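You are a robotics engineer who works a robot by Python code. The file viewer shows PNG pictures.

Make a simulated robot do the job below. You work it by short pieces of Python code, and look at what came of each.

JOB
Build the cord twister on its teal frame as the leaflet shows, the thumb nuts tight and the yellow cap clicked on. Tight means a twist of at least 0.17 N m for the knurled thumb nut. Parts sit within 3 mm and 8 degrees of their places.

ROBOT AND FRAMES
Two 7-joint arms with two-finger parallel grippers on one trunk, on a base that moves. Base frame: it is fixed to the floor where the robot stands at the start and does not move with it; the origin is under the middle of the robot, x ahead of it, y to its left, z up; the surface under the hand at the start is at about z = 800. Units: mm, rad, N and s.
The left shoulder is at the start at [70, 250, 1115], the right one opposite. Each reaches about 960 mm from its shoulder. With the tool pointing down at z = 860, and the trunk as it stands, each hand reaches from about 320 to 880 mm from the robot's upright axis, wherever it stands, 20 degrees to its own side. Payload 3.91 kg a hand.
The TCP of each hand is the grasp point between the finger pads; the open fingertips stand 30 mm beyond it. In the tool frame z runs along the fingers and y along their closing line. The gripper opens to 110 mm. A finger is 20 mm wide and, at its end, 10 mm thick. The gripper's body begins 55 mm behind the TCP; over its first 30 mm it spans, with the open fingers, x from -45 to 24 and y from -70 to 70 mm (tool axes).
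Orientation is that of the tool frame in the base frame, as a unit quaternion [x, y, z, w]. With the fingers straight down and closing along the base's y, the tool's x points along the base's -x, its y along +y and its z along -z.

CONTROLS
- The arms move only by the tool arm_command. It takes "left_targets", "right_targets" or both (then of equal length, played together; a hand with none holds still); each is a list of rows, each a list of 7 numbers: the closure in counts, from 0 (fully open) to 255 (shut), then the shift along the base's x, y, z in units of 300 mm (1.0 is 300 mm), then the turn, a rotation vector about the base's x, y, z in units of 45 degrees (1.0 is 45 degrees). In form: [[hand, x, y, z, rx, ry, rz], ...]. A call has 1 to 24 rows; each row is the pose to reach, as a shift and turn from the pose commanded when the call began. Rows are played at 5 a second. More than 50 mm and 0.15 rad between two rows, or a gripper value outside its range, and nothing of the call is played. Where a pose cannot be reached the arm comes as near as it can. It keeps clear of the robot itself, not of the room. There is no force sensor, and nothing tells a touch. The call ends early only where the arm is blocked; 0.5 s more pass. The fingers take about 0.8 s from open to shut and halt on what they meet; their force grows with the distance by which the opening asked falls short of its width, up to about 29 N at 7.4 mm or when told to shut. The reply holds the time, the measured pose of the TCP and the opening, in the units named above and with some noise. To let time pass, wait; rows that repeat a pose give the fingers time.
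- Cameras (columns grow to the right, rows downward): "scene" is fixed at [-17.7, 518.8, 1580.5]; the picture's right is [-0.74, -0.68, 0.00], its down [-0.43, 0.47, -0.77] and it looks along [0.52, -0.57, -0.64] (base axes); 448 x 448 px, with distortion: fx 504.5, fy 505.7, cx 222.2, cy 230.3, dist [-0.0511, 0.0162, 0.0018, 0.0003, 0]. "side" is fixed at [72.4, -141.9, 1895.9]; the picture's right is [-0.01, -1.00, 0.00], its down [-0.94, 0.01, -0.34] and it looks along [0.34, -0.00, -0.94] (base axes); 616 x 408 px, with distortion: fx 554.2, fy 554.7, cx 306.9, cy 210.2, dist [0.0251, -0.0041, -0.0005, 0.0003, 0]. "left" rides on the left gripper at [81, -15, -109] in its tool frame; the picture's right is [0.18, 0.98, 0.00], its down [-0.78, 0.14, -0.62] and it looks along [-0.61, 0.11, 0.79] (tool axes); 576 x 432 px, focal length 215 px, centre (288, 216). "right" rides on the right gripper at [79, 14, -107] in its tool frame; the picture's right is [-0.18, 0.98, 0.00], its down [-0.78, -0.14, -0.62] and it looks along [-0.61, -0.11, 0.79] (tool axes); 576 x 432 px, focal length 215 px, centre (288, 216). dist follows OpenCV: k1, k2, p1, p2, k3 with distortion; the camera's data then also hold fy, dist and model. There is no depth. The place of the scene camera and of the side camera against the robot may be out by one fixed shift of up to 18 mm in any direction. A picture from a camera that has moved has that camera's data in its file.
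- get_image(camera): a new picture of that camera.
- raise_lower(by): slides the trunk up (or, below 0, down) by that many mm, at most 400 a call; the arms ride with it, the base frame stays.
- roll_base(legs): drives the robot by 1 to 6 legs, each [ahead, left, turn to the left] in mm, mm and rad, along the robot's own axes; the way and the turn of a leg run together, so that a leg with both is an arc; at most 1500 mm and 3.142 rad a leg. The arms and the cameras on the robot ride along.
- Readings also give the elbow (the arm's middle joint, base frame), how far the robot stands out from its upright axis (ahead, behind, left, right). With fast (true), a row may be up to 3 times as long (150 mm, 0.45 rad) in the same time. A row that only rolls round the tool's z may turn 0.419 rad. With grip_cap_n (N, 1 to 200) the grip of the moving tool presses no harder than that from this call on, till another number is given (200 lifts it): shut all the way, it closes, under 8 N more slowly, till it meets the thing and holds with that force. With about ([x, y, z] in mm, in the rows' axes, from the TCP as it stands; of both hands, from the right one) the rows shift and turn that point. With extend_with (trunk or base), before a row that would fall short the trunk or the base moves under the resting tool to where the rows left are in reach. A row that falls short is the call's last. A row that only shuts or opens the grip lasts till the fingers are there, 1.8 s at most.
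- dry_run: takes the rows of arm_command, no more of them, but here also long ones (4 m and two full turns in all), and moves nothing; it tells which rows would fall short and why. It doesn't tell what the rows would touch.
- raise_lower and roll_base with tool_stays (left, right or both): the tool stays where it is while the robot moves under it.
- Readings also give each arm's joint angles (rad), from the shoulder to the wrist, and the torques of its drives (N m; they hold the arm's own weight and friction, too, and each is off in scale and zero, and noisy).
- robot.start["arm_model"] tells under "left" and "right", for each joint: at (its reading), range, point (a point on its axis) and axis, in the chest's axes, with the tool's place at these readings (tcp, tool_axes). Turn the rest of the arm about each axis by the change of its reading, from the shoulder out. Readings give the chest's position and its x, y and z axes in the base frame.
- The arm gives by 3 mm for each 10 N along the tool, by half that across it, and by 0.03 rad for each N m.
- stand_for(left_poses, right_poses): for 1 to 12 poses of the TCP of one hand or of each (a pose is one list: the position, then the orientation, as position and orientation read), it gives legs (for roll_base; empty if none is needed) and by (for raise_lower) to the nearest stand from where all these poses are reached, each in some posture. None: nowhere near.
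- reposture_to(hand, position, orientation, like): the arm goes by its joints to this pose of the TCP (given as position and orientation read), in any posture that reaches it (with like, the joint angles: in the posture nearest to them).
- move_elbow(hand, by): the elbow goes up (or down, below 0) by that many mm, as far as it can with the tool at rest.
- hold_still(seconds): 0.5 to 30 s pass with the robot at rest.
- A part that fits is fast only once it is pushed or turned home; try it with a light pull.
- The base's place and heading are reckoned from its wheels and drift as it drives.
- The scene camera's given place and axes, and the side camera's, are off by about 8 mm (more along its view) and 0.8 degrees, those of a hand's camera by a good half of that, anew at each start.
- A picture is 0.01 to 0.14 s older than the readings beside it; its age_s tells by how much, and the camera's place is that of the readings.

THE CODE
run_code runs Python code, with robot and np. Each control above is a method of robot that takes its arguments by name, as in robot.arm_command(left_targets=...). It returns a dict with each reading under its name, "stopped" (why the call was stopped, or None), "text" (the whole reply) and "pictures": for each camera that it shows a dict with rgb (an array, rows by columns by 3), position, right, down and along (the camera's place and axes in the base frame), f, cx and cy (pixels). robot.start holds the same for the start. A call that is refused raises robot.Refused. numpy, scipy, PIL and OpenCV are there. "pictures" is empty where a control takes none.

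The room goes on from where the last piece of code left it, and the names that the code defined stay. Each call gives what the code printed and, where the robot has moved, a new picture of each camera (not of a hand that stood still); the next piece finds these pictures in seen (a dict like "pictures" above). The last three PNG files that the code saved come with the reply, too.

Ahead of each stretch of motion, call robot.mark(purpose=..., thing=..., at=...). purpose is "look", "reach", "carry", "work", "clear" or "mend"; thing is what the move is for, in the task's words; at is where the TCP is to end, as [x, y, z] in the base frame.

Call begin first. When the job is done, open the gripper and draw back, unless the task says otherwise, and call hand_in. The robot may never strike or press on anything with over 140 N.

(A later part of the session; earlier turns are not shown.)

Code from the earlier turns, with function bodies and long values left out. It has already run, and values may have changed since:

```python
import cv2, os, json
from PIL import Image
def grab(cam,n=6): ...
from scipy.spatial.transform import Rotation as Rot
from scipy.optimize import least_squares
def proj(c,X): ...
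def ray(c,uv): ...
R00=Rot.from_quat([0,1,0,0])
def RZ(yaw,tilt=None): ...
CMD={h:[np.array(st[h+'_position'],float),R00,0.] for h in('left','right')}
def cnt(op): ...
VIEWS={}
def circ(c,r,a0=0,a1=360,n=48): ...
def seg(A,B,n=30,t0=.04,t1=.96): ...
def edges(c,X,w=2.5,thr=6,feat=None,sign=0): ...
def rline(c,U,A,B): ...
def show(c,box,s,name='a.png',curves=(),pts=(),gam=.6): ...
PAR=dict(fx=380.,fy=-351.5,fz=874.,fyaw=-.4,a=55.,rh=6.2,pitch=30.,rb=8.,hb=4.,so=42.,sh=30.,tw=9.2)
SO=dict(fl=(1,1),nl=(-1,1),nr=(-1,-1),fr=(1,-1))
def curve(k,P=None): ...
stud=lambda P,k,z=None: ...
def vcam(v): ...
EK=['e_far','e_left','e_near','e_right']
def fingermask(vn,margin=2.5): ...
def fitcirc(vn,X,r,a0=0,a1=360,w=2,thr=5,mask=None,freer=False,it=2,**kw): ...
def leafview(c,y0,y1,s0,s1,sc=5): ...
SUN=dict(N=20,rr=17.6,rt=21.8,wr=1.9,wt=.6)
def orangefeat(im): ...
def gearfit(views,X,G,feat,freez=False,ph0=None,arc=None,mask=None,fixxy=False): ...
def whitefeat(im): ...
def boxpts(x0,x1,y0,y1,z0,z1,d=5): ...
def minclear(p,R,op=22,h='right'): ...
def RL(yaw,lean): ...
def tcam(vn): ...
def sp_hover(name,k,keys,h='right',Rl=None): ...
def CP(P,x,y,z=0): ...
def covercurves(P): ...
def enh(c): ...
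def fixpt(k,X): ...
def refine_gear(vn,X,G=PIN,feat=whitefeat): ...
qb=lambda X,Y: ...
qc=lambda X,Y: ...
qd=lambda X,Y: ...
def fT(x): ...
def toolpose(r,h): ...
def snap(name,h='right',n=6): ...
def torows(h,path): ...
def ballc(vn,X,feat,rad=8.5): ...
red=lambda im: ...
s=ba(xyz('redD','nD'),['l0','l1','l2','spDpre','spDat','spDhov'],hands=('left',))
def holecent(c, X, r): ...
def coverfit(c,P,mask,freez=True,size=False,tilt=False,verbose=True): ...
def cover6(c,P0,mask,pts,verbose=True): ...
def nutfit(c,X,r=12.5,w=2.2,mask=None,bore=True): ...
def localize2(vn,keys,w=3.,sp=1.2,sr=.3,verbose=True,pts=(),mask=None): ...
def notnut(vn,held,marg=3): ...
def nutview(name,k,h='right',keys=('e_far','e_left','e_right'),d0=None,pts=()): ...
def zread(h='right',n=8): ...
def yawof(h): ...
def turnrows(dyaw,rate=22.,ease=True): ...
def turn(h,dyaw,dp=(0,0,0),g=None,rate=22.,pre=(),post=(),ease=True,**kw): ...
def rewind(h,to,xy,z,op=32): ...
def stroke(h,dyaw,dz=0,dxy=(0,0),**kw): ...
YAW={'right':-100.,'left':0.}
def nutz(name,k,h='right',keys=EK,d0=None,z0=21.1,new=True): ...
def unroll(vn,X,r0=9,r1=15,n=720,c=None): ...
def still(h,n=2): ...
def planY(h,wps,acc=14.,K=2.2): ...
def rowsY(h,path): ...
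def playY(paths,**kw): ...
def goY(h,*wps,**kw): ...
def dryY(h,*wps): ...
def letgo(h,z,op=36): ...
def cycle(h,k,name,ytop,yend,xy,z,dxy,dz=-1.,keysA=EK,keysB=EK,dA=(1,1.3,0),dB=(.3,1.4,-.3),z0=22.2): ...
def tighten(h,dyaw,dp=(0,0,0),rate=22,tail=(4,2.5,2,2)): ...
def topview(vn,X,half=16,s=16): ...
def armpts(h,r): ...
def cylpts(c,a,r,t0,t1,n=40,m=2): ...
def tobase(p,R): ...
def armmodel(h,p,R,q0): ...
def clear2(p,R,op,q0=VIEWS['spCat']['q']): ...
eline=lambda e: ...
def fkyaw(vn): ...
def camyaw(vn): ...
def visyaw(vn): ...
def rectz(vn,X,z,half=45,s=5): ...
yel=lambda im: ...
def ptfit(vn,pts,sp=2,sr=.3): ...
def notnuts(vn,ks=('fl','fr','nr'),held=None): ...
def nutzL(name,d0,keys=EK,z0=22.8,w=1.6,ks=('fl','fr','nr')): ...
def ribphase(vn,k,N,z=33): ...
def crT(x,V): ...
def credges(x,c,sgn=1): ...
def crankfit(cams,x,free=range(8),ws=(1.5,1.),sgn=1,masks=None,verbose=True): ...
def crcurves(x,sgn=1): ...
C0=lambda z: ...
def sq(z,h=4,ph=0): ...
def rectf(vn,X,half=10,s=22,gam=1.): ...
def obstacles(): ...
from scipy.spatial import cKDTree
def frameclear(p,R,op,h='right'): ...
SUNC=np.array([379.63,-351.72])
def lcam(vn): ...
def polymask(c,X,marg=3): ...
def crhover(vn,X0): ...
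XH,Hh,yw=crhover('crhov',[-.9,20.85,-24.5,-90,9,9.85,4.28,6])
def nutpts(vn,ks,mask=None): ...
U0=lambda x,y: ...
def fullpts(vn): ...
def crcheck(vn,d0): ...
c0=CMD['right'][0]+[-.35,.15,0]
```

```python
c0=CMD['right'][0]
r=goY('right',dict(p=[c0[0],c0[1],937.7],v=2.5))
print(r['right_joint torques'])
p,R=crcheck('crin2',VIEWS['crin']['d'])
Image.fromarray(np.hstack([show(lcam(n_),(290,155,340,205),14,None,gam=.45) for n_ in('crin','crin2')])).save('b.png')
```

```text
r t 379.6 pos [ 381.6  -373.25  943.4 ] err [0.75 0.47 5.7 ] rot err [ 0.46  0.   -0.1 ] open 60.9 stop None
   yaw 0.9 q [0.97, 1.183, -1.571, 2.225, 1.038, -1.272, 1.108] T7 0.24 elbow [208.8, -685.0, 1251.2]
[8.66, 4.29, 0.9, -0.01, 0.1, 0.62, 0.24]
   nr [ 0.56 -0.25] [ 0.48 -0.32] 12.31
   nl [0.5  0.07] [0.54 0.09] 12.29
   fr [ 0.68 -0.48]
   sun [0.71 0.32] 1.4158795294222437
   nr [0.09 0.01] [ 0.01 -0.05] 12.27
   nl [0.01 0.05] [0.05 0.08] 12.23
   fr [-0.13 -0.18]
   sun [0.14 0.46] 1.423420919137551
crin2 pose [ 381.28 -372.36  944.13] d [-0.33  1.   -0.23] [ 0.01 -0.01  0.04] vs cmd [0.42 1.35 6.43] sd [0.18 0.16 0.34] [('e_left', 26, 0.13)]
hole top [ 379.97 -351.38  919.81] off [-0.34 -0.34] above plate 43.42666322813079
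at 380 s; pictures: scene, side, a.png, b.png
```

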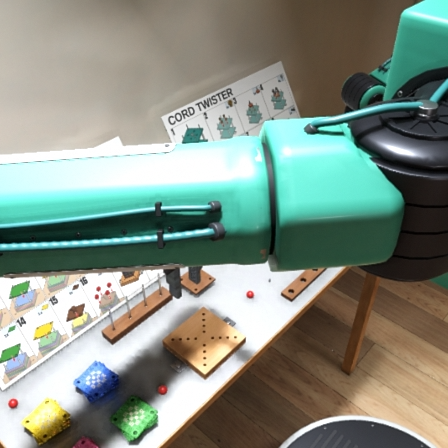

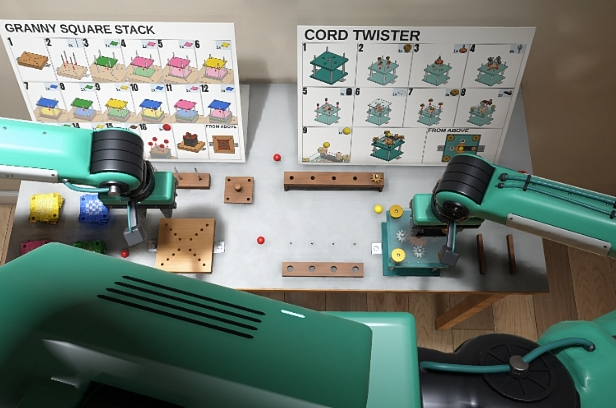

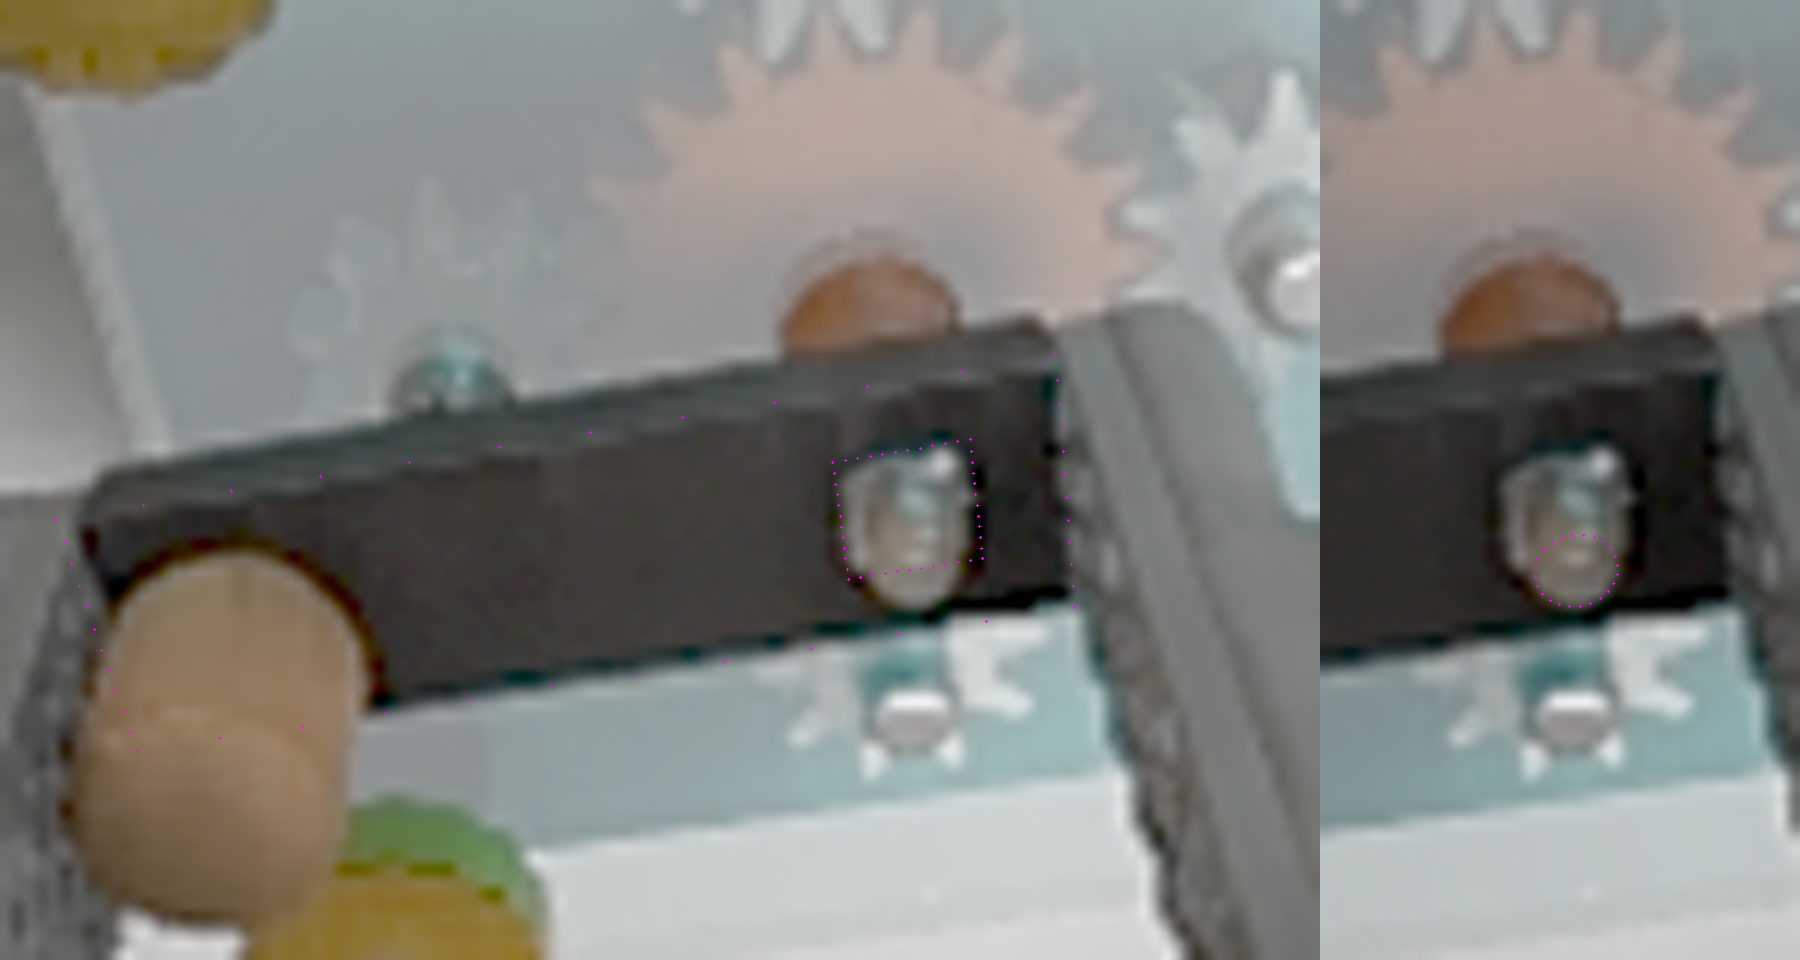

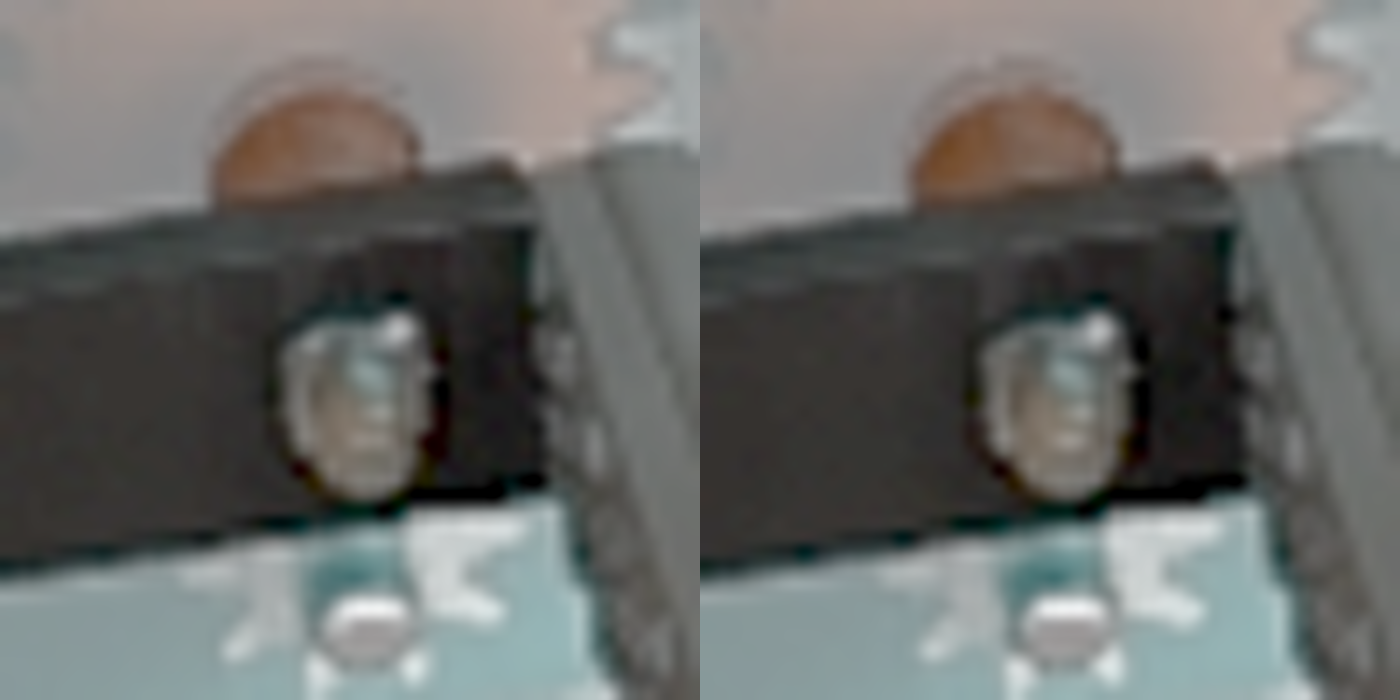

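```python
def ballsil(c,X,r,n=40):
    d=np.array(X)-c['position']; D=np.linalg.norm(d); d/=D; u=np.cross(d,[0,0,1.]); u/=np.linalg.norm(u); w=np.cross(d,u); th=np.linspace(0,2*np.pi,n,endpoint=False)
    return np.array(X)-d*r*r/D+r*np.sqrt(1-r*r/D/D)*(np.cos(th)[:,None]*u+np.sin(th)[:,None]*w)
def rball(c,U,X,r):
    d=np.array(X)-c['position']; R_=np.array([ray(c,u) for u in U]); return np.linalg.norm(np.cross(R_,d),axis=1)-r
def ballfit(cams,x,free=(0,1,2,3),masks=None,ws=(2.,1.1),feat=None):
    x=np.array(x,float); free=list(free)
    for w in ws:
        O=[]
        for i,c in enumerate(cams):
            U=edges(c,ballsil(c,x[:3],x[3]),w,thr=4,feat=feat)
            if masks is not None and len(U): U=U[masks[i](U)]
            if len(U)>5: O.append((c,U))
        def f(v): y=x.copy(); y[free]=v; return np.concatenate([rball(c,U,y[:3],y[3]) for c,U in O])
        s=least_squares(f,x[free],loss='cauchy',f_scale=.25); x[free]=s.x
    print(x,'med',np.median(np.abs(s.fun)).round(2),len(s.fun)); return x,O
vs=['nAhov','nAin3','nAs3a','nAt2','nChov','nCin','nCs2a','nCs1b','nCs5b','nCs5d']
CAP,O=ballfit([vcam(v_) for v_ in vs],[462.7,-290.6,806,8.7])
CAP2,O=ballfit([vcam(v_) for v_ in vs],CAP,feat=yel)
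ims=[]
for vn in ['nApre','nAat','nCin','nCs1b','nCs5b','nDs4b','nBpre','crwait']:
    c=vcam(vn); u=proj(c,CAP[:3])[0]; x0,y0=int(round(u[0]))-24,int(round(u[1]))-24
    t=show(c,(x0,y0,x0+48,y0+48),10,None,[ballsil(c,CAP[:3],CAP[3])],gam=.6); im=np.zeros((480,480,3),np.uint8); im[:t.shape[0],:t.shape[1]]=t; ims.append(im)
Image.fromarray(np.vstack([np.hstack(ims[:4]),np.hstack(ims[4:])])).save('a.png')
O_=obstacles(); O_['crank']=crT([SUNC[0],SUNC[1],919.8,-89.3],np.vstack([boxpts(-10,52,-9,9,-7,0,3)]+[circ([42,0,z],8.2,n=16) for z in(5,12,18,24)]))
OBT={k:cKDTree(v) for k,v in O_.items()}
for yaw in(0,10,15,20,25,30): print(yaw,frameclear(np.r_[CAP[:2],834.],RZ(yaw),30))
lv=leafview(vcam('nApre'),0,140,0,110,6) ; Image.fromarray((255*(lv/255.)**.6).astype(np.uint8)).save('b.png')
```

```text
[ 462.96 -291.32  803.2     8.48] med 0.29 377
[ 462.89 -291.14  804.12    8.21] med 0.17 386
0 [(4.8, 'body', 'nuts'), (6.0, 'body', 'cover'), (13.3, 'body', 'plate')]
10 [(6.8, 'body', 'cover'), (7.6, 'body', 'nuts'), (13.6, 'body', 'plate')]
15 [(7.1, 'body', 'cover'), (8.1, 'body', 'nuts'), (13.5, 'body', 'plate')]
20 [(6.7, 'body', 'cover'), (8.9, 'body', 'nuts'), (13.5, 'body', 'plate')]
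25 [(6.5, 'body', 'cover'), (8.8, 'body', 'nuts'), (13.3, 'body', 'plate')]
30 [(5.8, 'body', 'cover'), (8.7, 'body', 'nuts'), (9.8, 'cam', 'crank')]
at 380 s; pictures: a.png, b.png
```

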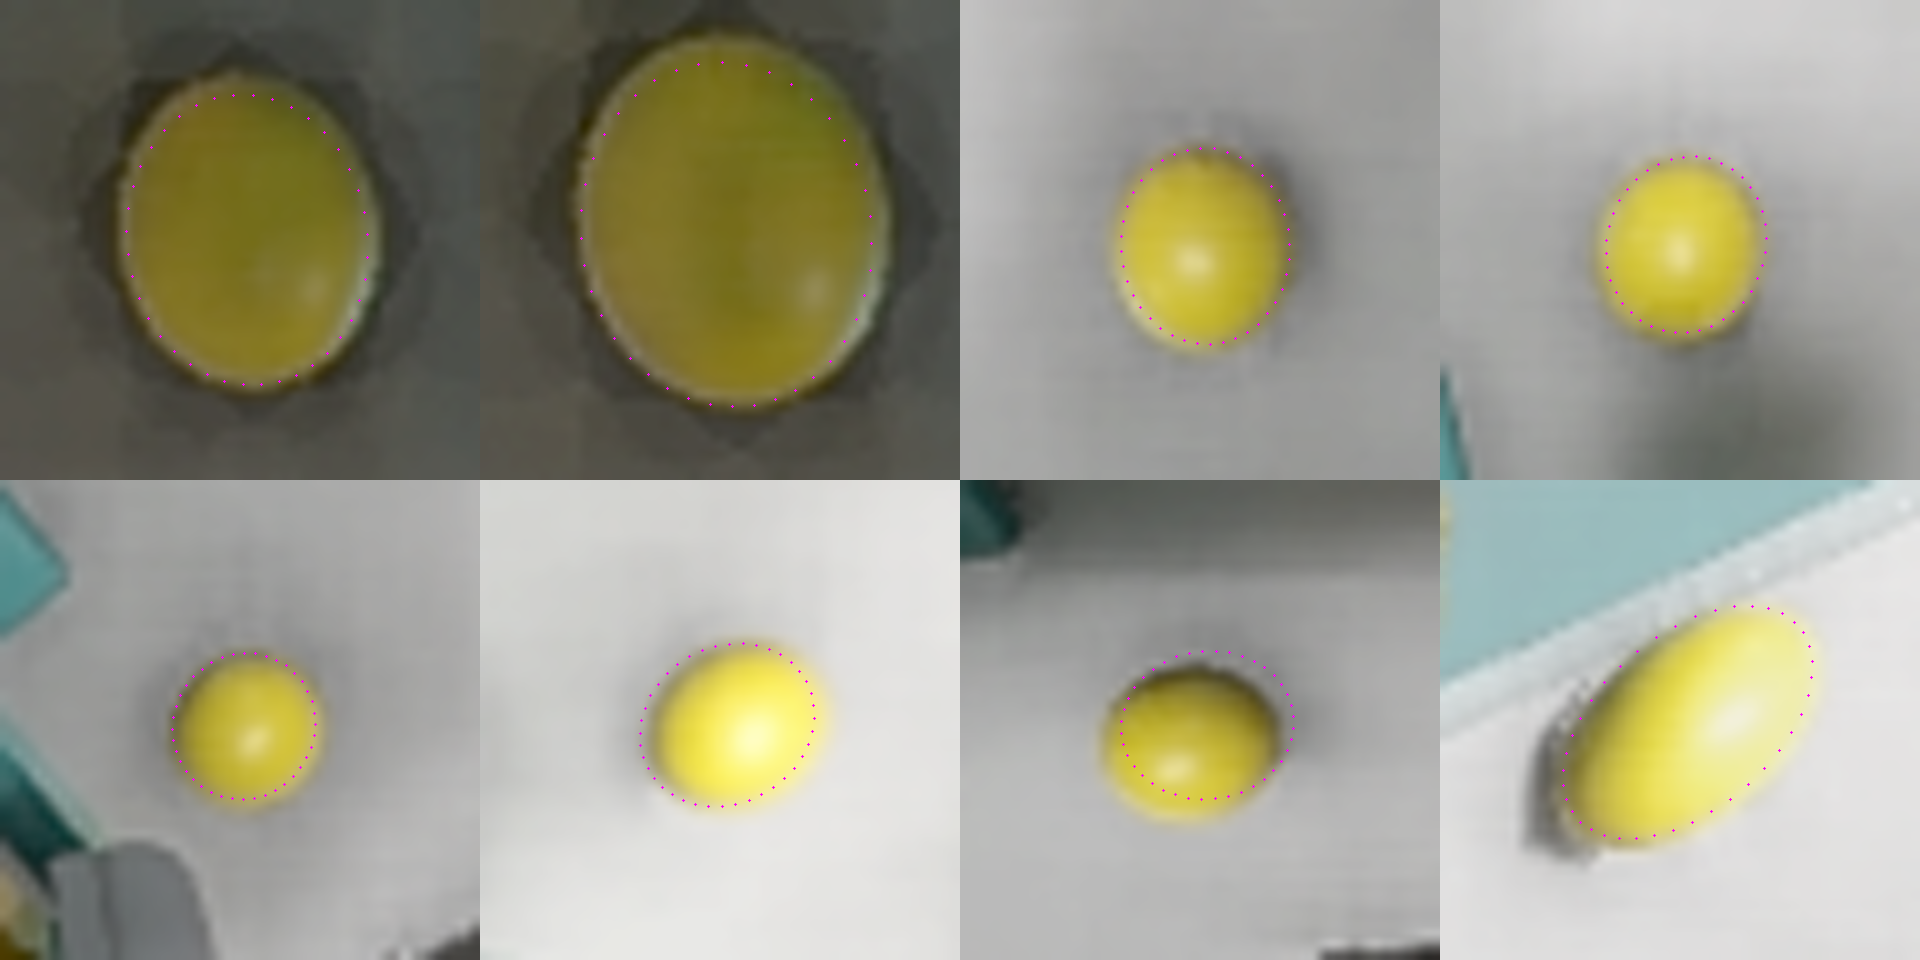

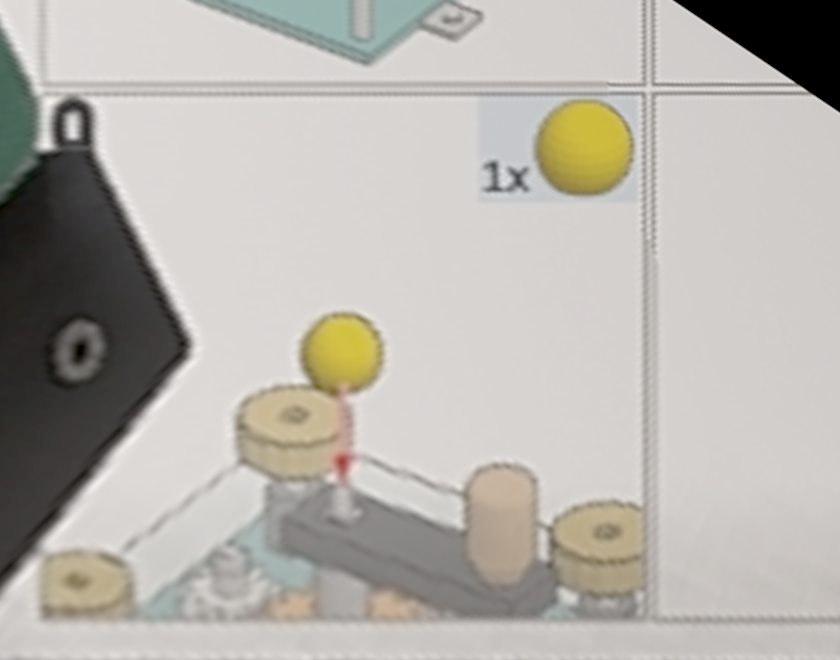

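```python
def yhull(c,X,rad=9,thr=.35):
    u=proj(c,X)[0]; R_=int(np.abs(proj(c,ballsil(c,X,rad))-u).max()*1.35)+3; x0,y0=int(u[0])-R_,int(u[1])-R_
    im=c['rgb'][y0:y0+2*R_+1,x0:x0+2*R_+1].astype(np.float32); f=(im[...,0]+im[...,1])/2-im[...,2]; f=f/(im.mean(-1)+25)
    f=cv2.resize(f,None,fx=8,fy=8,interpolation=cv2.INTER_CUBIC); bg=np.percentile(f,20); ctr_=np.median(f[R_*8-16:R_*8+24,R_*8-16:R_*8+24])
    m=(f>bg+(ctr_-bg)*thr).astype(np.uint8); n,l=cv2.connectedComponents(m); m=(l==l[R_*8+4,R_*8+4]).astype(np.uint8)
    ct_=max(cv2.findContours(m,cv2.RETR_EXTERNAL,cv2.CHAIN_APPROX_NONE)[0],key=len)[::8,0]
    return (ct_+.5)/8-.5+[x0,y0]
vs=['nAhov','nAin3','nAs3a','nAt2','nChov','nCin','nCs2a','nCs1b','nCs5b','nCs5d','nDin','nDs4b','nDs3b']
x=np.array([462.8,-290.9,805.5,9.])
O=[(vcam(v_),yhull(vcam(v_),x[:3])) for v_ in vs]
s=least_squares(lambda v:np.concatenate([rball(c,U,v[:3],v[3]) for c,U in O]),x,loss='cauchy',f_scale=.25); CAP=s.x; print(CAP,np.median(np.abs(s.fun)))
for vn in('nApre','nAat','nBpre','nBat'):
    c=vcam(vn); U=yhull(c,CAP[:3]); s=least_squares(lambda v:rball(c,U,np.r_[v[:2],CAP[2]],v[2]),CAP[[0,1,3]],loss='cauchy',f_scale=.25); print(vn,s.x)
ims=[]
for vn in ['nAhov','nAt2','nCin','nCs1b','nCs5b','nDs4b','nBpre','nBat']:
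    c=vcam(vn); u=proj(c,CAP[:3])[0]; x0,y0=int(round(u[0]))-16,int(round(u[1]))-16
    t=show(c,(x0,y0,x0+32,y0+32),14,None,[ballsil(c,CAP[:3],CAP[3])],[yhull(c,CAP[:3])],gam=.6); ims.append(t)
Image.fromarray(np.vstack([np.hstack(ims[:4]),np.hstack(ims[4:])])).save('a.png')
```

```text
Traceback (most recent call last):
  File "code165", line 10, in <module>
    O=[(vcam(v_),yhull(vcam(v_),x[:3])) for v_ in vs]
                 ~~~~~^^^^^^^^^^^^^^^^
  File "code165", line 4, in yhull
    f=cv2.resize(f,None,fx=8,fy=8,interpolation=cv2.INTER_CUBIC); bg=np.percentile(f,20); ctr_=np.median(f[R_*8-16:R_*8+24,R_*8-16:R_*8+24])
cv2.error: OpenCV(4.12.0) /io/opencv/modules/imgproc/src/resize.cpp:4208: error: (-215:Assertion failed) !ssize.empty() in function 'resize'
at 380 s; pictures: none, as the robot has not moved
```

```python
vs=[v_ for v_ in vs if proj(vcam(v_),x[:3])[0][1]>35]; print(vs)
O=[(vcam(v_),yhull(vcam(v_),x[:3])) for v_ in vs]
s=least_squares(lambda v:np.concatenate([rball(c,U,v[:3],v[3]) for c,U in O]),x,loss='cauchy',f_scale=.25); CAP=s.x; print(CAP,np.median(np.abs(s.fun)))
for vn in('nApre','nAat','nBpre'):
    c=vcam(vn); U=yhull(c,CAP[:3]); s=least_squares(lambda v:rball(c,U,np.r_[v[:2],CAP[2]],v[2]),CAP[[0,1,3]],loss='cauchy',f_scale=.25); print(vn,s.x)
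ims=[]
for vn in ['nAhov','nAs3a','nCin','nCs1b','nCs5b','nDs4b','nBpre','nCs5d']:
    c=vcam(vn); u=proj(c,CAP[:3])[0]; x0,y0=int(round(u[0]))-16,int(round(u[1]))-16
    t=show(c,(x0,y0,x0+32,y0+32),14,None,[ballsil(c,CAP[:3],CAP[3])],[yhull(c,CAP[:3])],gam=.6); ims.append(t)
Image.fromarray(np.vstack([np.hstack(ims[:4]),np.hstack(ims[4:])])).save('a.png')
```

```text
['nAhov', 'nAin3', 'nAs3a', 'nChov', 'nCin', 'nCs2a', 'nCs1b', 'nCs5b', 'nCs5d', 'nDs4b', 'nDs3b']
[ 462.86 -291.09  804.6     9.  ] 0.1696950929145009
nApre [ 463.17 -291.77    9.19]
nAat [ 462.66 -292.2     9.1 ]
nBpre [ 464.45 -293.77    8.66]
at 380 s; pictures: a.png
```

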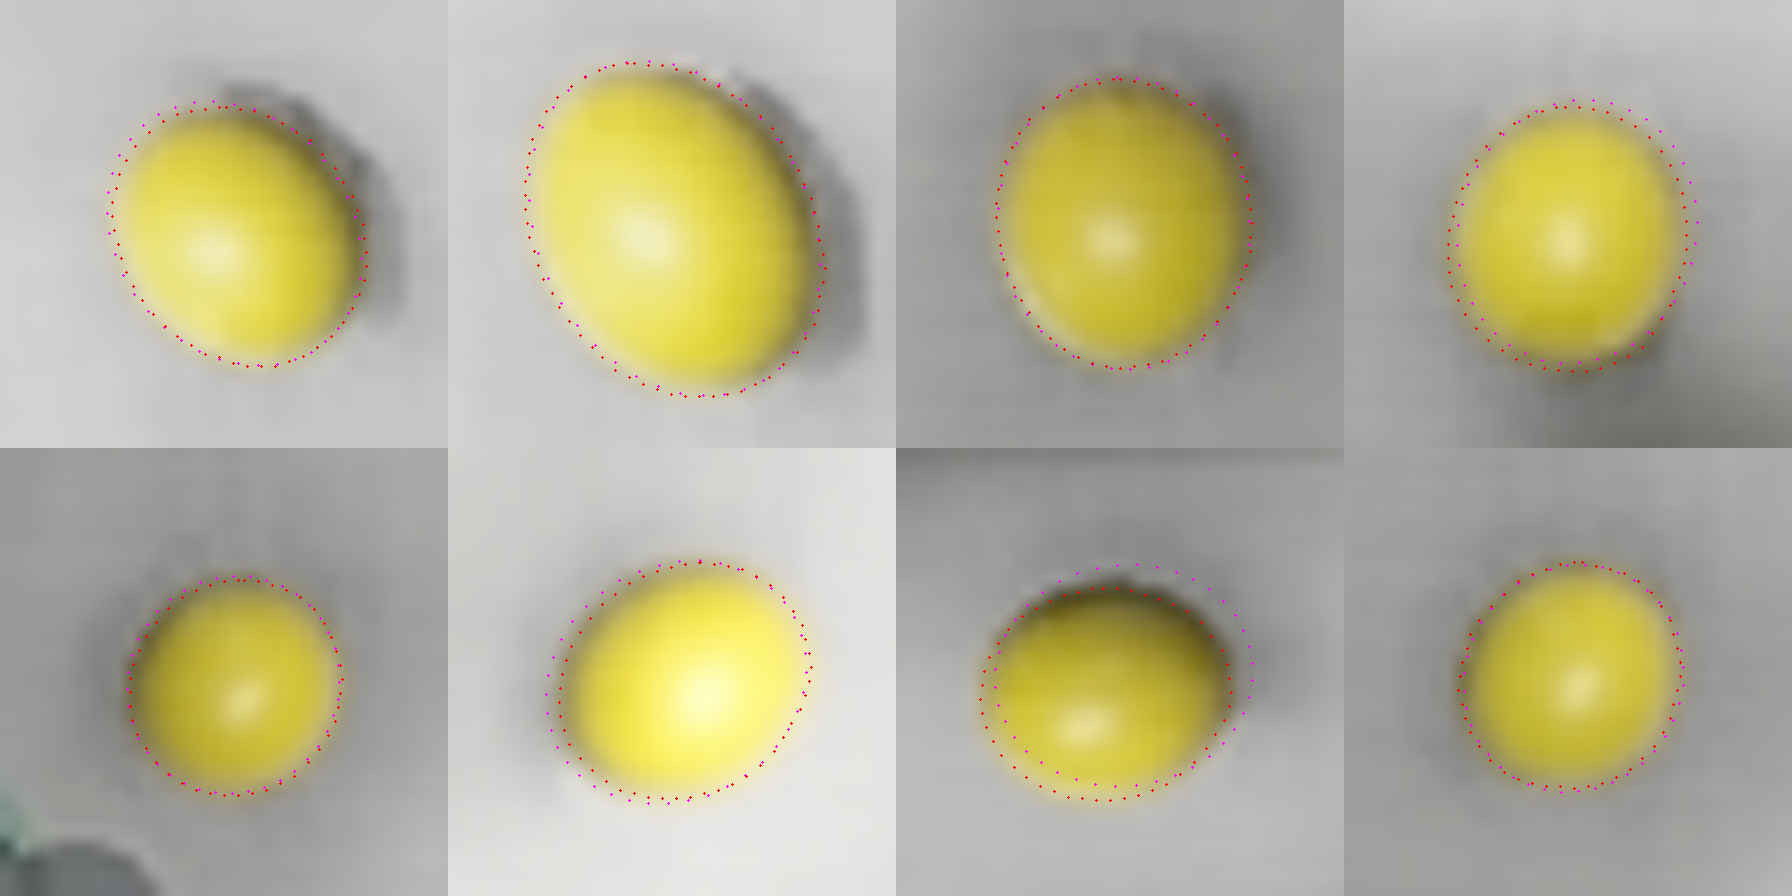

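```python
c0=CMD['right'][0]
wK=[dict(p=[c0[0],c0[1],990],v=26,r=12),dict(p=[463.2,-292.5,975],yaw=15,g=cnt(29),r=30),dict(p=[463.2,-292.5,862],v=30)]
keep=CMD['right']; CMD['right']=[np.array([c0[0],c0[1],943.5]),keep[1],cnt(74)]
for p_,y_,g_ in planY('right',wK): print(p_,frameclear(p_+[0,1.3,.5],RZ(y_),110*(1-g_/255))[0])
CMD['right']=keep
robot.mark(purpose='clear',thing='crank',at=[c0[0],c0[1],985])
q=np.array([c0[0],c0[1],943.5]); r=playY({'right':[(q,YAW['right'],255),(q,YAW['right'],cnt(74)),(q,YAW['right'],cnt(74))]})
snap('crrel')
if r['right_opening']>70 and dryY('right',*wK):
    robot.mark(purpose='reach',thing='yellow cap',at=[462.9,-291.1,832])
    r=goY('right',*wK)
    v=snap('cappre'); v['d']=np.array([0,1.,0,0,0,0])
    show(vcam('cappre'),(0,0,576,300),2.5,'a.png',[curve(k) for k in('e_far','e_left','n_fl','n_fr')]+[ballsil(vcam('cappre'),CAP[:3],9)],gam=.6)
    show(lcam('crrel'),(220,130,370,230),8,'b.png',crcurves(XH),gam=.45)
```

```text
[ 380.86 -373.72  955.14] (7.2, 'fing', 'crank')
[ 380.86 -373.72  977.59] (8.1, 'fing', 'crank')
[ 396.98 -357.82  987.06] (12.4, 'fing', 'crank')
[ 424.3  -330.87  982.09] (40.9, 'fing', 'crank')
[ 451.25 -304.29  975.31] (37.8, 'fing', 'nuts')
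[ 463.06 -292.63  949.55] (24.8, 'fing', 'nuts')
[ 463.2  -292.5   921.57] (23.2, 'fing', 'nuts')
[ 463.2  -292.5   893.67] (22.8, 'fing', 'plate')
[ 463.2  -292.5   871.78] (19.8, 'body', 'nuts')
[ 463.2 -292.5  862. ] (11.7, 'body', 'nuts')
r t 380.5 pos [ 380.5  -373.75  943.6 ] err [-0.35 -0.03  0.1 ] rot err [-0.    0.11 -0.21] open 73.9 stop None
   yaw 0.9 q [0.969, 1.18, -1.571, 2.227, 1.033, -1.283, 1.114] T7 0.25 elbow [209.7, -685.6, 1249.7]
10 rows; every row is in reach
r t 382.9 pos [ 463.18 -291.32  862.9 ] err [-0.02  1.18  0.9 ] rot err [ 0.07  0.36 -0.16] open 28.8 stop None
   yaw 15.0 q [0.967, 0.827, -1.616, 1.878, 1.012, -1.246, 0.892] T7 0.2 elbow [305.8, -601.0, 1183.2]
at 383 s; pictures: scene, right, side, a.png, b.png
```

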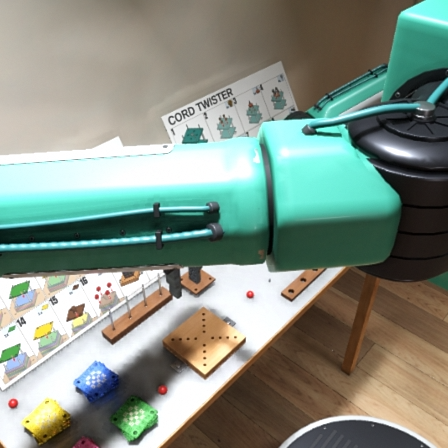

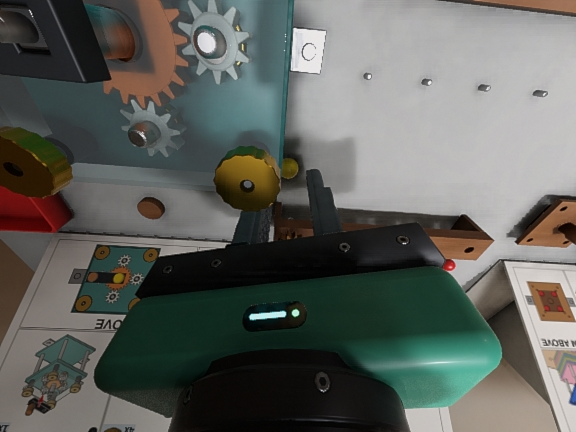

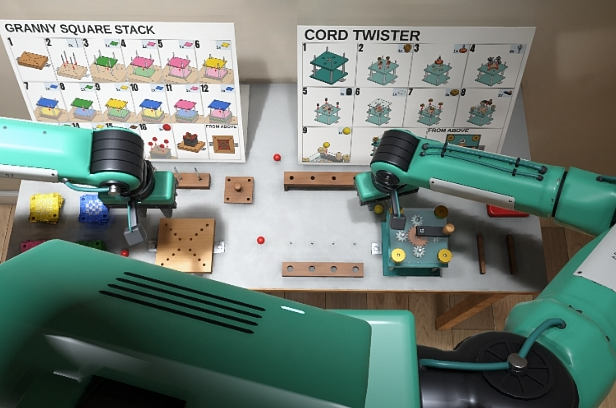

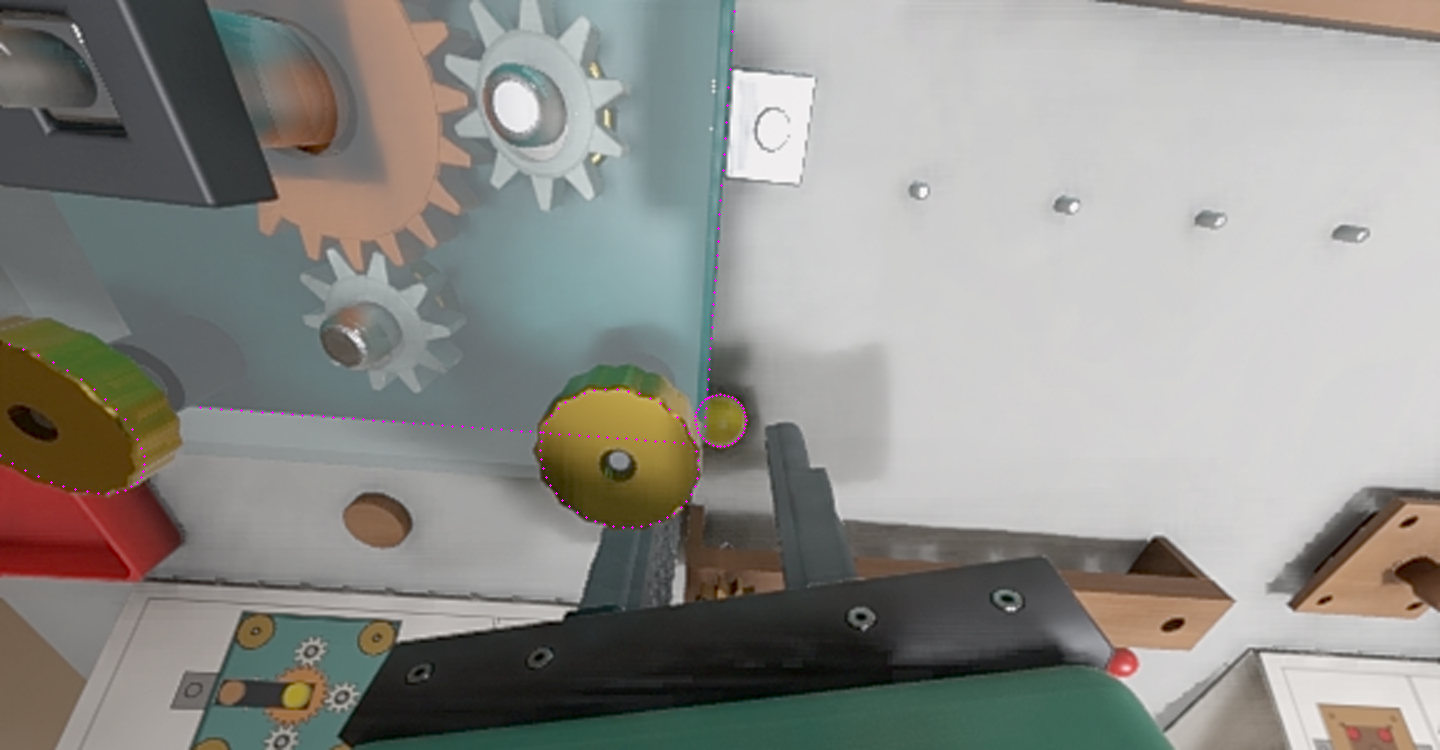

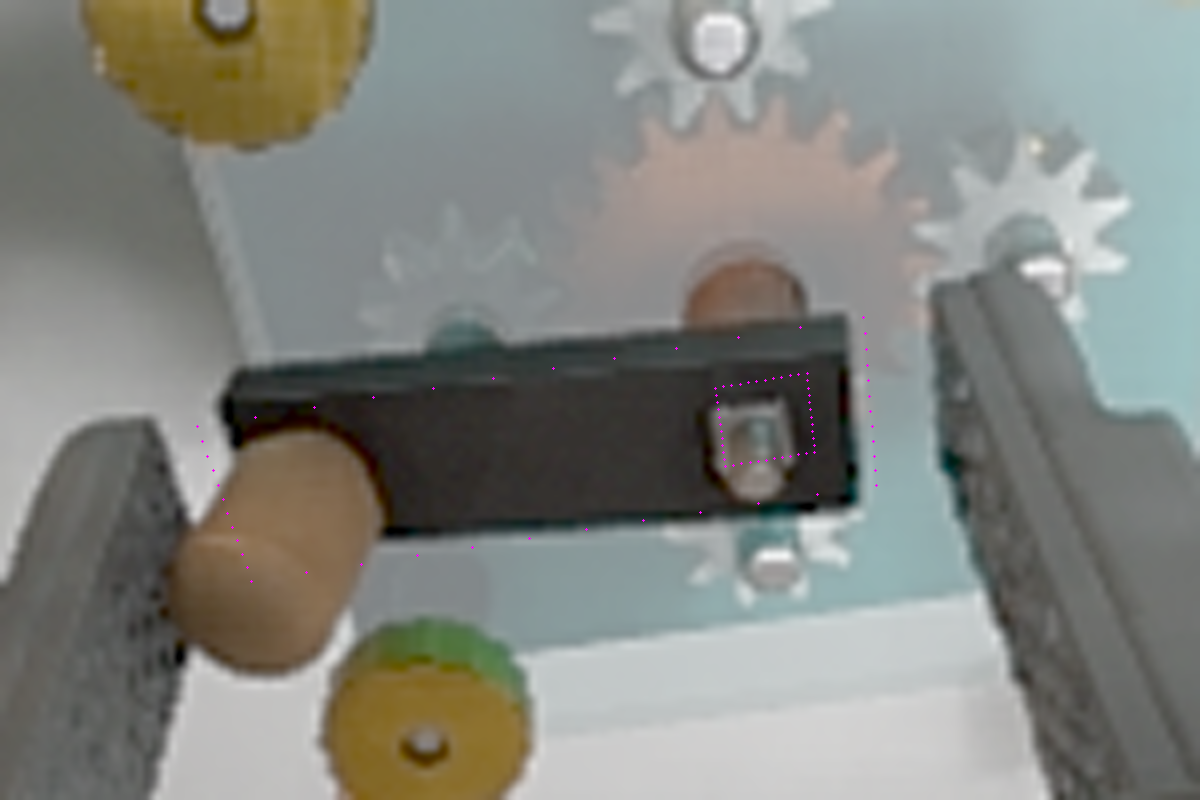

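```python
p,R=crcheck.__globals__['vpose']('crrel')
v=VIEWS['crrel']; v['d']=VIEWS['crin']['d'].copy(); localize2('crrel',['e_left'],w=1.5,mask=notnuts('crrel',tuple(SO)),verbose=False)
for it in range(2):
    pts,m=fullpts('crrel'); mn=notnuts('crrel',tuple(SO)); localize2('crrel',['e_left'],w=1.2,mask=lambda U:m(U)&mn(U),pts=pts[:3],sp=.8,sr=.2)
c=vcam('cappre'); X,r_,U=fitcirc(c,stud(PAR,'fl',33),3.,w=2.5,freer=True)
localize2('cappre',['e_far','e_left'],w=2,mask=notnuts('cappre',('fl','fr')),pts=[(stud(PAR,'fl',33),proj(c,X)[0])])
cd=grab('side',8)
a=show(vcam('crrel'),(235,160,335,220),12,None,gam=.4)
b=show(vcam('cappre'),(0,0,150,90),8,None,gam=.6)
Image.fromarray(np.vstack([a,b])).save('a.png')
show(cd,(385,200,465,275),12,'b.png',gam=.7)
```

```text
nr [ 0.23 -0.04] [ 0.19 -0.16] 12.25
   nl [ 0.15 -0.04] [ 0.07 -0.04] 12.23
   fr [ 0.18 -0.25]
   sun [0.56 0.29] 1.537643105709122
crrel pose [ 380.84 -372.44  943.46] d [-0.08  1.86  0.41] [ 0.05 -0.    0.  ] vs cmd [-0.01  1.28 -0.04] sd [0.18 0.16 0.34] [('e_left', 18, 0.15)]
   nr [0.09 0.08] [ 0.04 -0.04] 12.23
   nl [ 0.02 -0.02] [-0.07 -0.03] 12.2
   fr [-0.08 -0.14]
   sun [0.39 0.32] 1.4697057462950343
crrel pose [ 380.84 -372.44  943.46] d [-0.08  1.86  0.41] [ 0.05 -0.    0.01] vs cmd [-0.02  1.28 -0.04] sd [0.18 0.16 0.34] [('e_left', 18, 0.13)]
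cappre pose [ 463.51 -290.64  861.95] d [ 0.34  1.08 -1.3 ] [-0.13 -0.1   0.22] vs cmd [ 0.31  1.86 -0.05] sd [0.48 0.16 0.71] [('e_far', 22, 0.13), ('e_left', 27, 0.26)]
at 383 s; pictures: a.png, b.png
```

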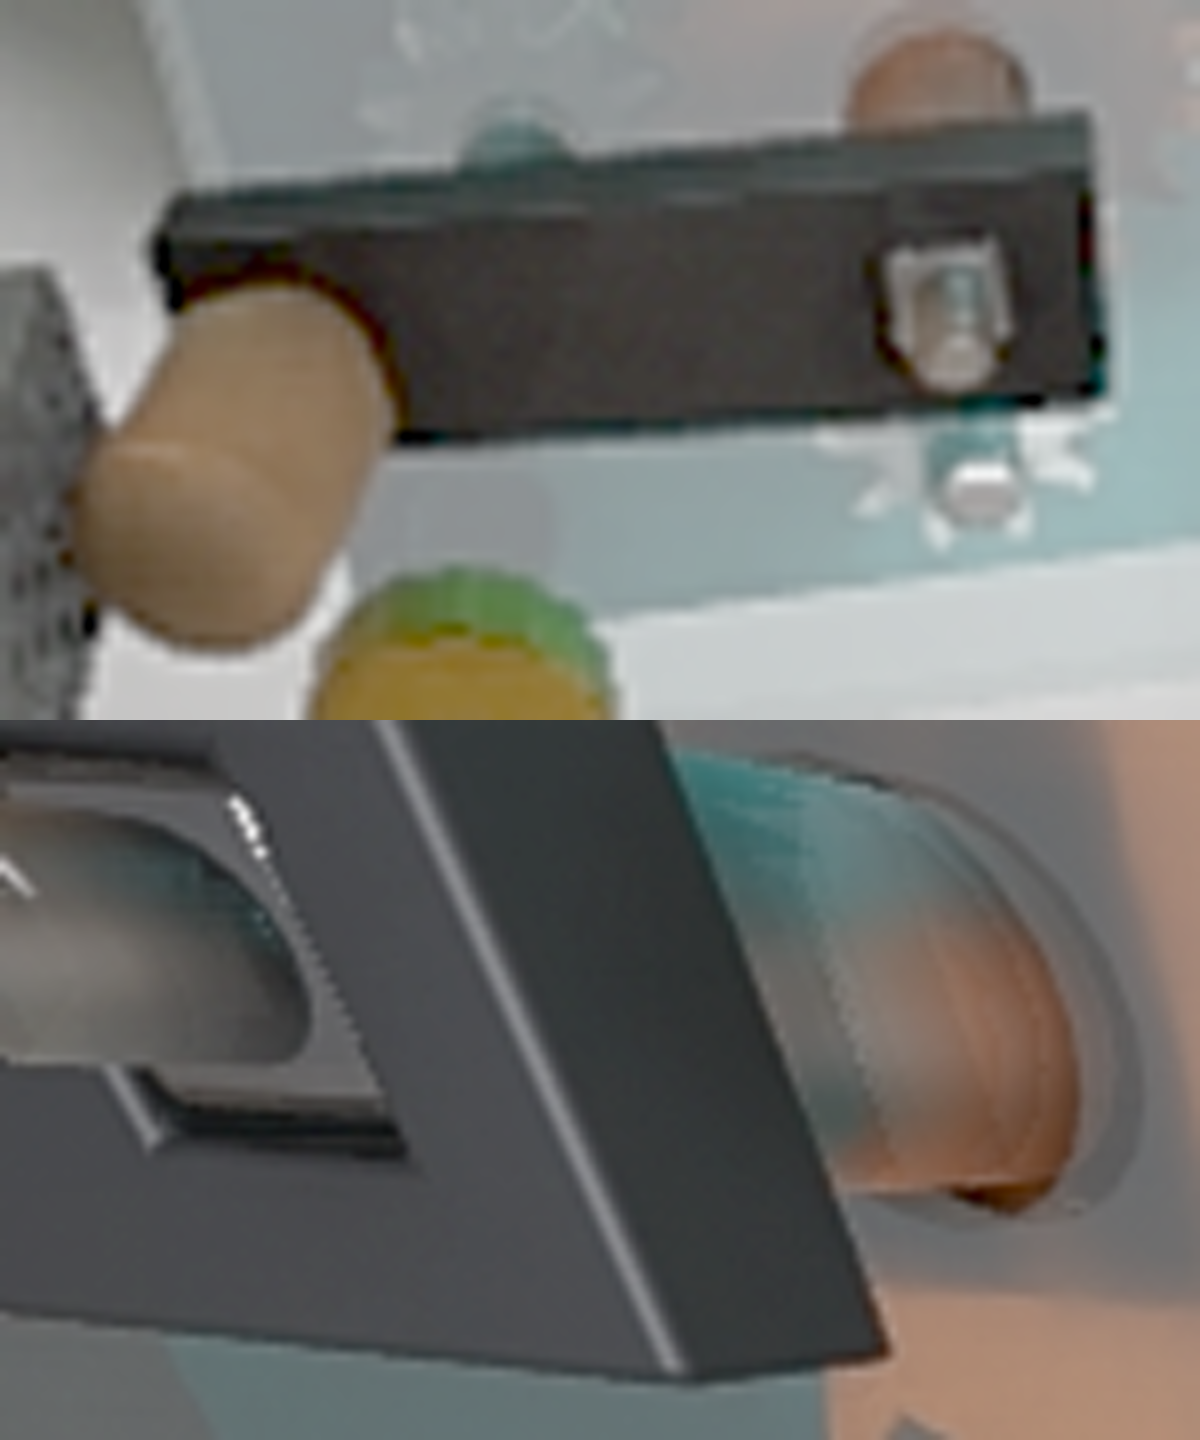

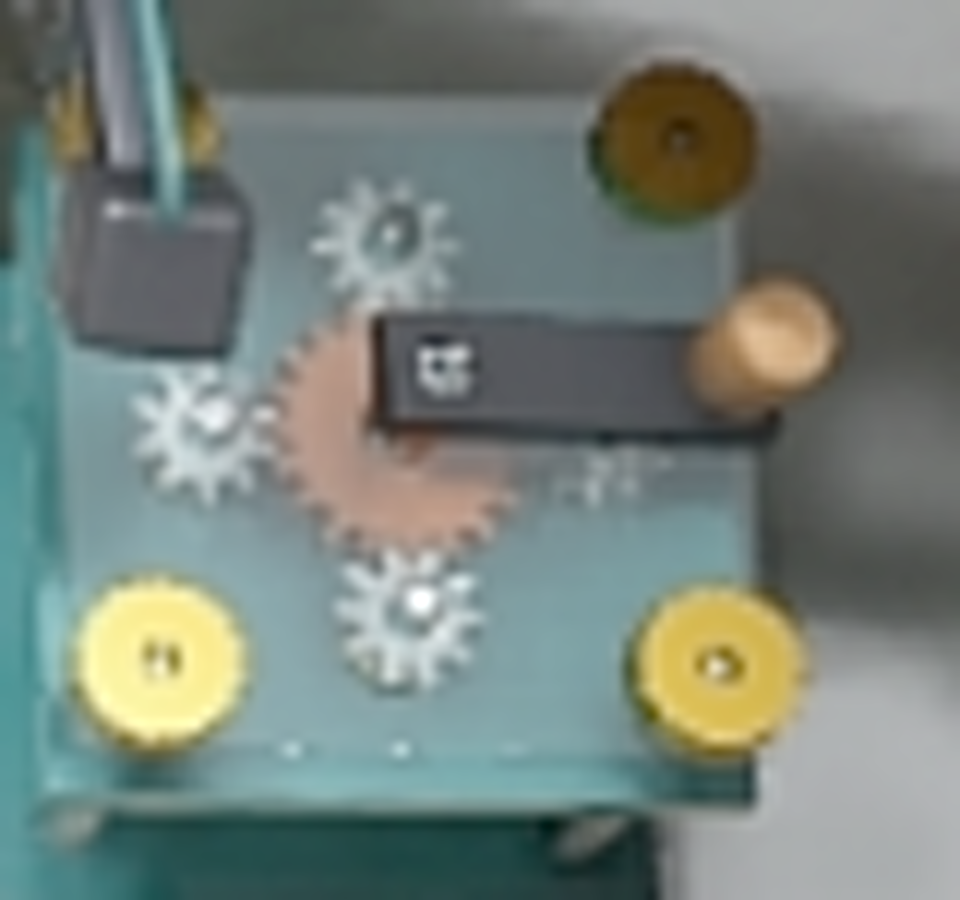

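```python
def T6(x,V):
    Rr=Rot.from_euler('ZYX',x[3:6],degrees=True); return x[:3]+Rr.apply(np.atleast_2d(np.array(V,float)))
def fit6(c,pts,lines,x0,prior=None,verbose=True):
    def f(x):
        r=[(proj(c,T6(x,V))[0]-u)/.4 for V,u in pts]+[rline(c,np.atleast_2d(U),*T6(x,ab))/.4 for ab,U in lines]
        if prior is not None: r.append((x-prior[0])/prior[1])
        return np.concatenate(r)
    s=least_squares(f,x0,loss='soft_l1'); 
    if verbose: print(s.x,'above plate',round(s.x[2]-PAR['fz'],2),'sd',np.sqrt(np.diag(np.linalg.inv(s.jac.T@s.jac))),'res',np.abs(s.fun).max().round(1))
    return s.x
def curves6(x,t=6.5,L=51.2):
    P=lambda L_:np.vstack([seg(a,b,14,0,1) for a,b in zip(T6(x,L_),T6(x,L_[1:]+L_[:1]))]); h=4.25
    return [P([[-10,9,z],[L,9,z],[L,-9,z],[-10,-9,z]]) for z in(0,-t)]+[P([[h,h,0],[h,-h,0],[-h,-h,0],[-h,h,0]]),T6(x,circ([42,0,22],8,n=24))]
x0=np.array([SUNC[0],SUNC[1],920.5,-89.3,8,0]); pr=(np.array([SUNC[0],SUNC[1],920.5,-89.3,8,0]),np.array([.5,.8,3,3,20,5]))
U8=lambda x,y:np.array([(x+.5)/8-.5,(y-720+.5)/8-.5]); U12=lambda x,y:np.array([235+(x+.5)/12-.5,160+(y+.5)/12-.5])
for t in(6,7):
    xa=fit6(vcam('cappre'),[([-10,9,0],U8(685,1382)),([-10,9,-t],U8(890,1355)),([4.4,4.4,0],U8(153,1147)),([-4.4,4.4,0],U8(412,1160))],[(([-10,9,0],[-10,-9,0]),U8(382,720)),(([-10,9,-t],[-10,-9,-t]),U8(658,720)),(([-10,9,0],[20,9,0]),U8(0,1310))],x0,pr)
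    xb=fit6(vcam('crrel'),[([-10,-9,-t],U12(1090,110)),([-10,-9,0],U12(1095,175)),([-10,9,0],U12(1108,400)),([51.2,-9,-t],U12(178,198)),([51.2,-9,0],U12(148,243))],[(([-10,9,0],[20,9,0]),U12(420,447))],x0,pr)
a=show(vcam('crrel'),(235,160,335,220),12,None,curves6(xb,7),gam=.4)
c=vcam('cappre'); b=show(c,(0,0,150,90),8,None,[X[(X-c['position'])@c['along']>10] for X in curves6(xa,7)],gam=.6)
Image.fromarray(np.vstack([a,b])).save('a.png')
```

```text
[ 379.37 -350.16  924.97  -87.98   14.65    0.16] above plate 48.59 sd [0.12 0.58 0.61 0.32 0.69 0.61] res 6.7
[ 380.28 -353.56  920.84  -88.54   11.02   -4.97] above plate 44.46 sd [0.75 0.29 1.42 0.89 1.6  2.34] res 2.3
[ 379.7  -352.26  922.8   -88.32   12.79    0.14] above plate 46.41 sd [0.09 0.52 0.57 0.28 0.61 0.54] res 2.6
[ 380.88 -353.59  920.25  -89.24   10.19   -5.21] above plate 43.87 sd [0.91 0.29 1.67 1.   1.78 2.19] res 2.5
at 383 s; pictures: a.png
```

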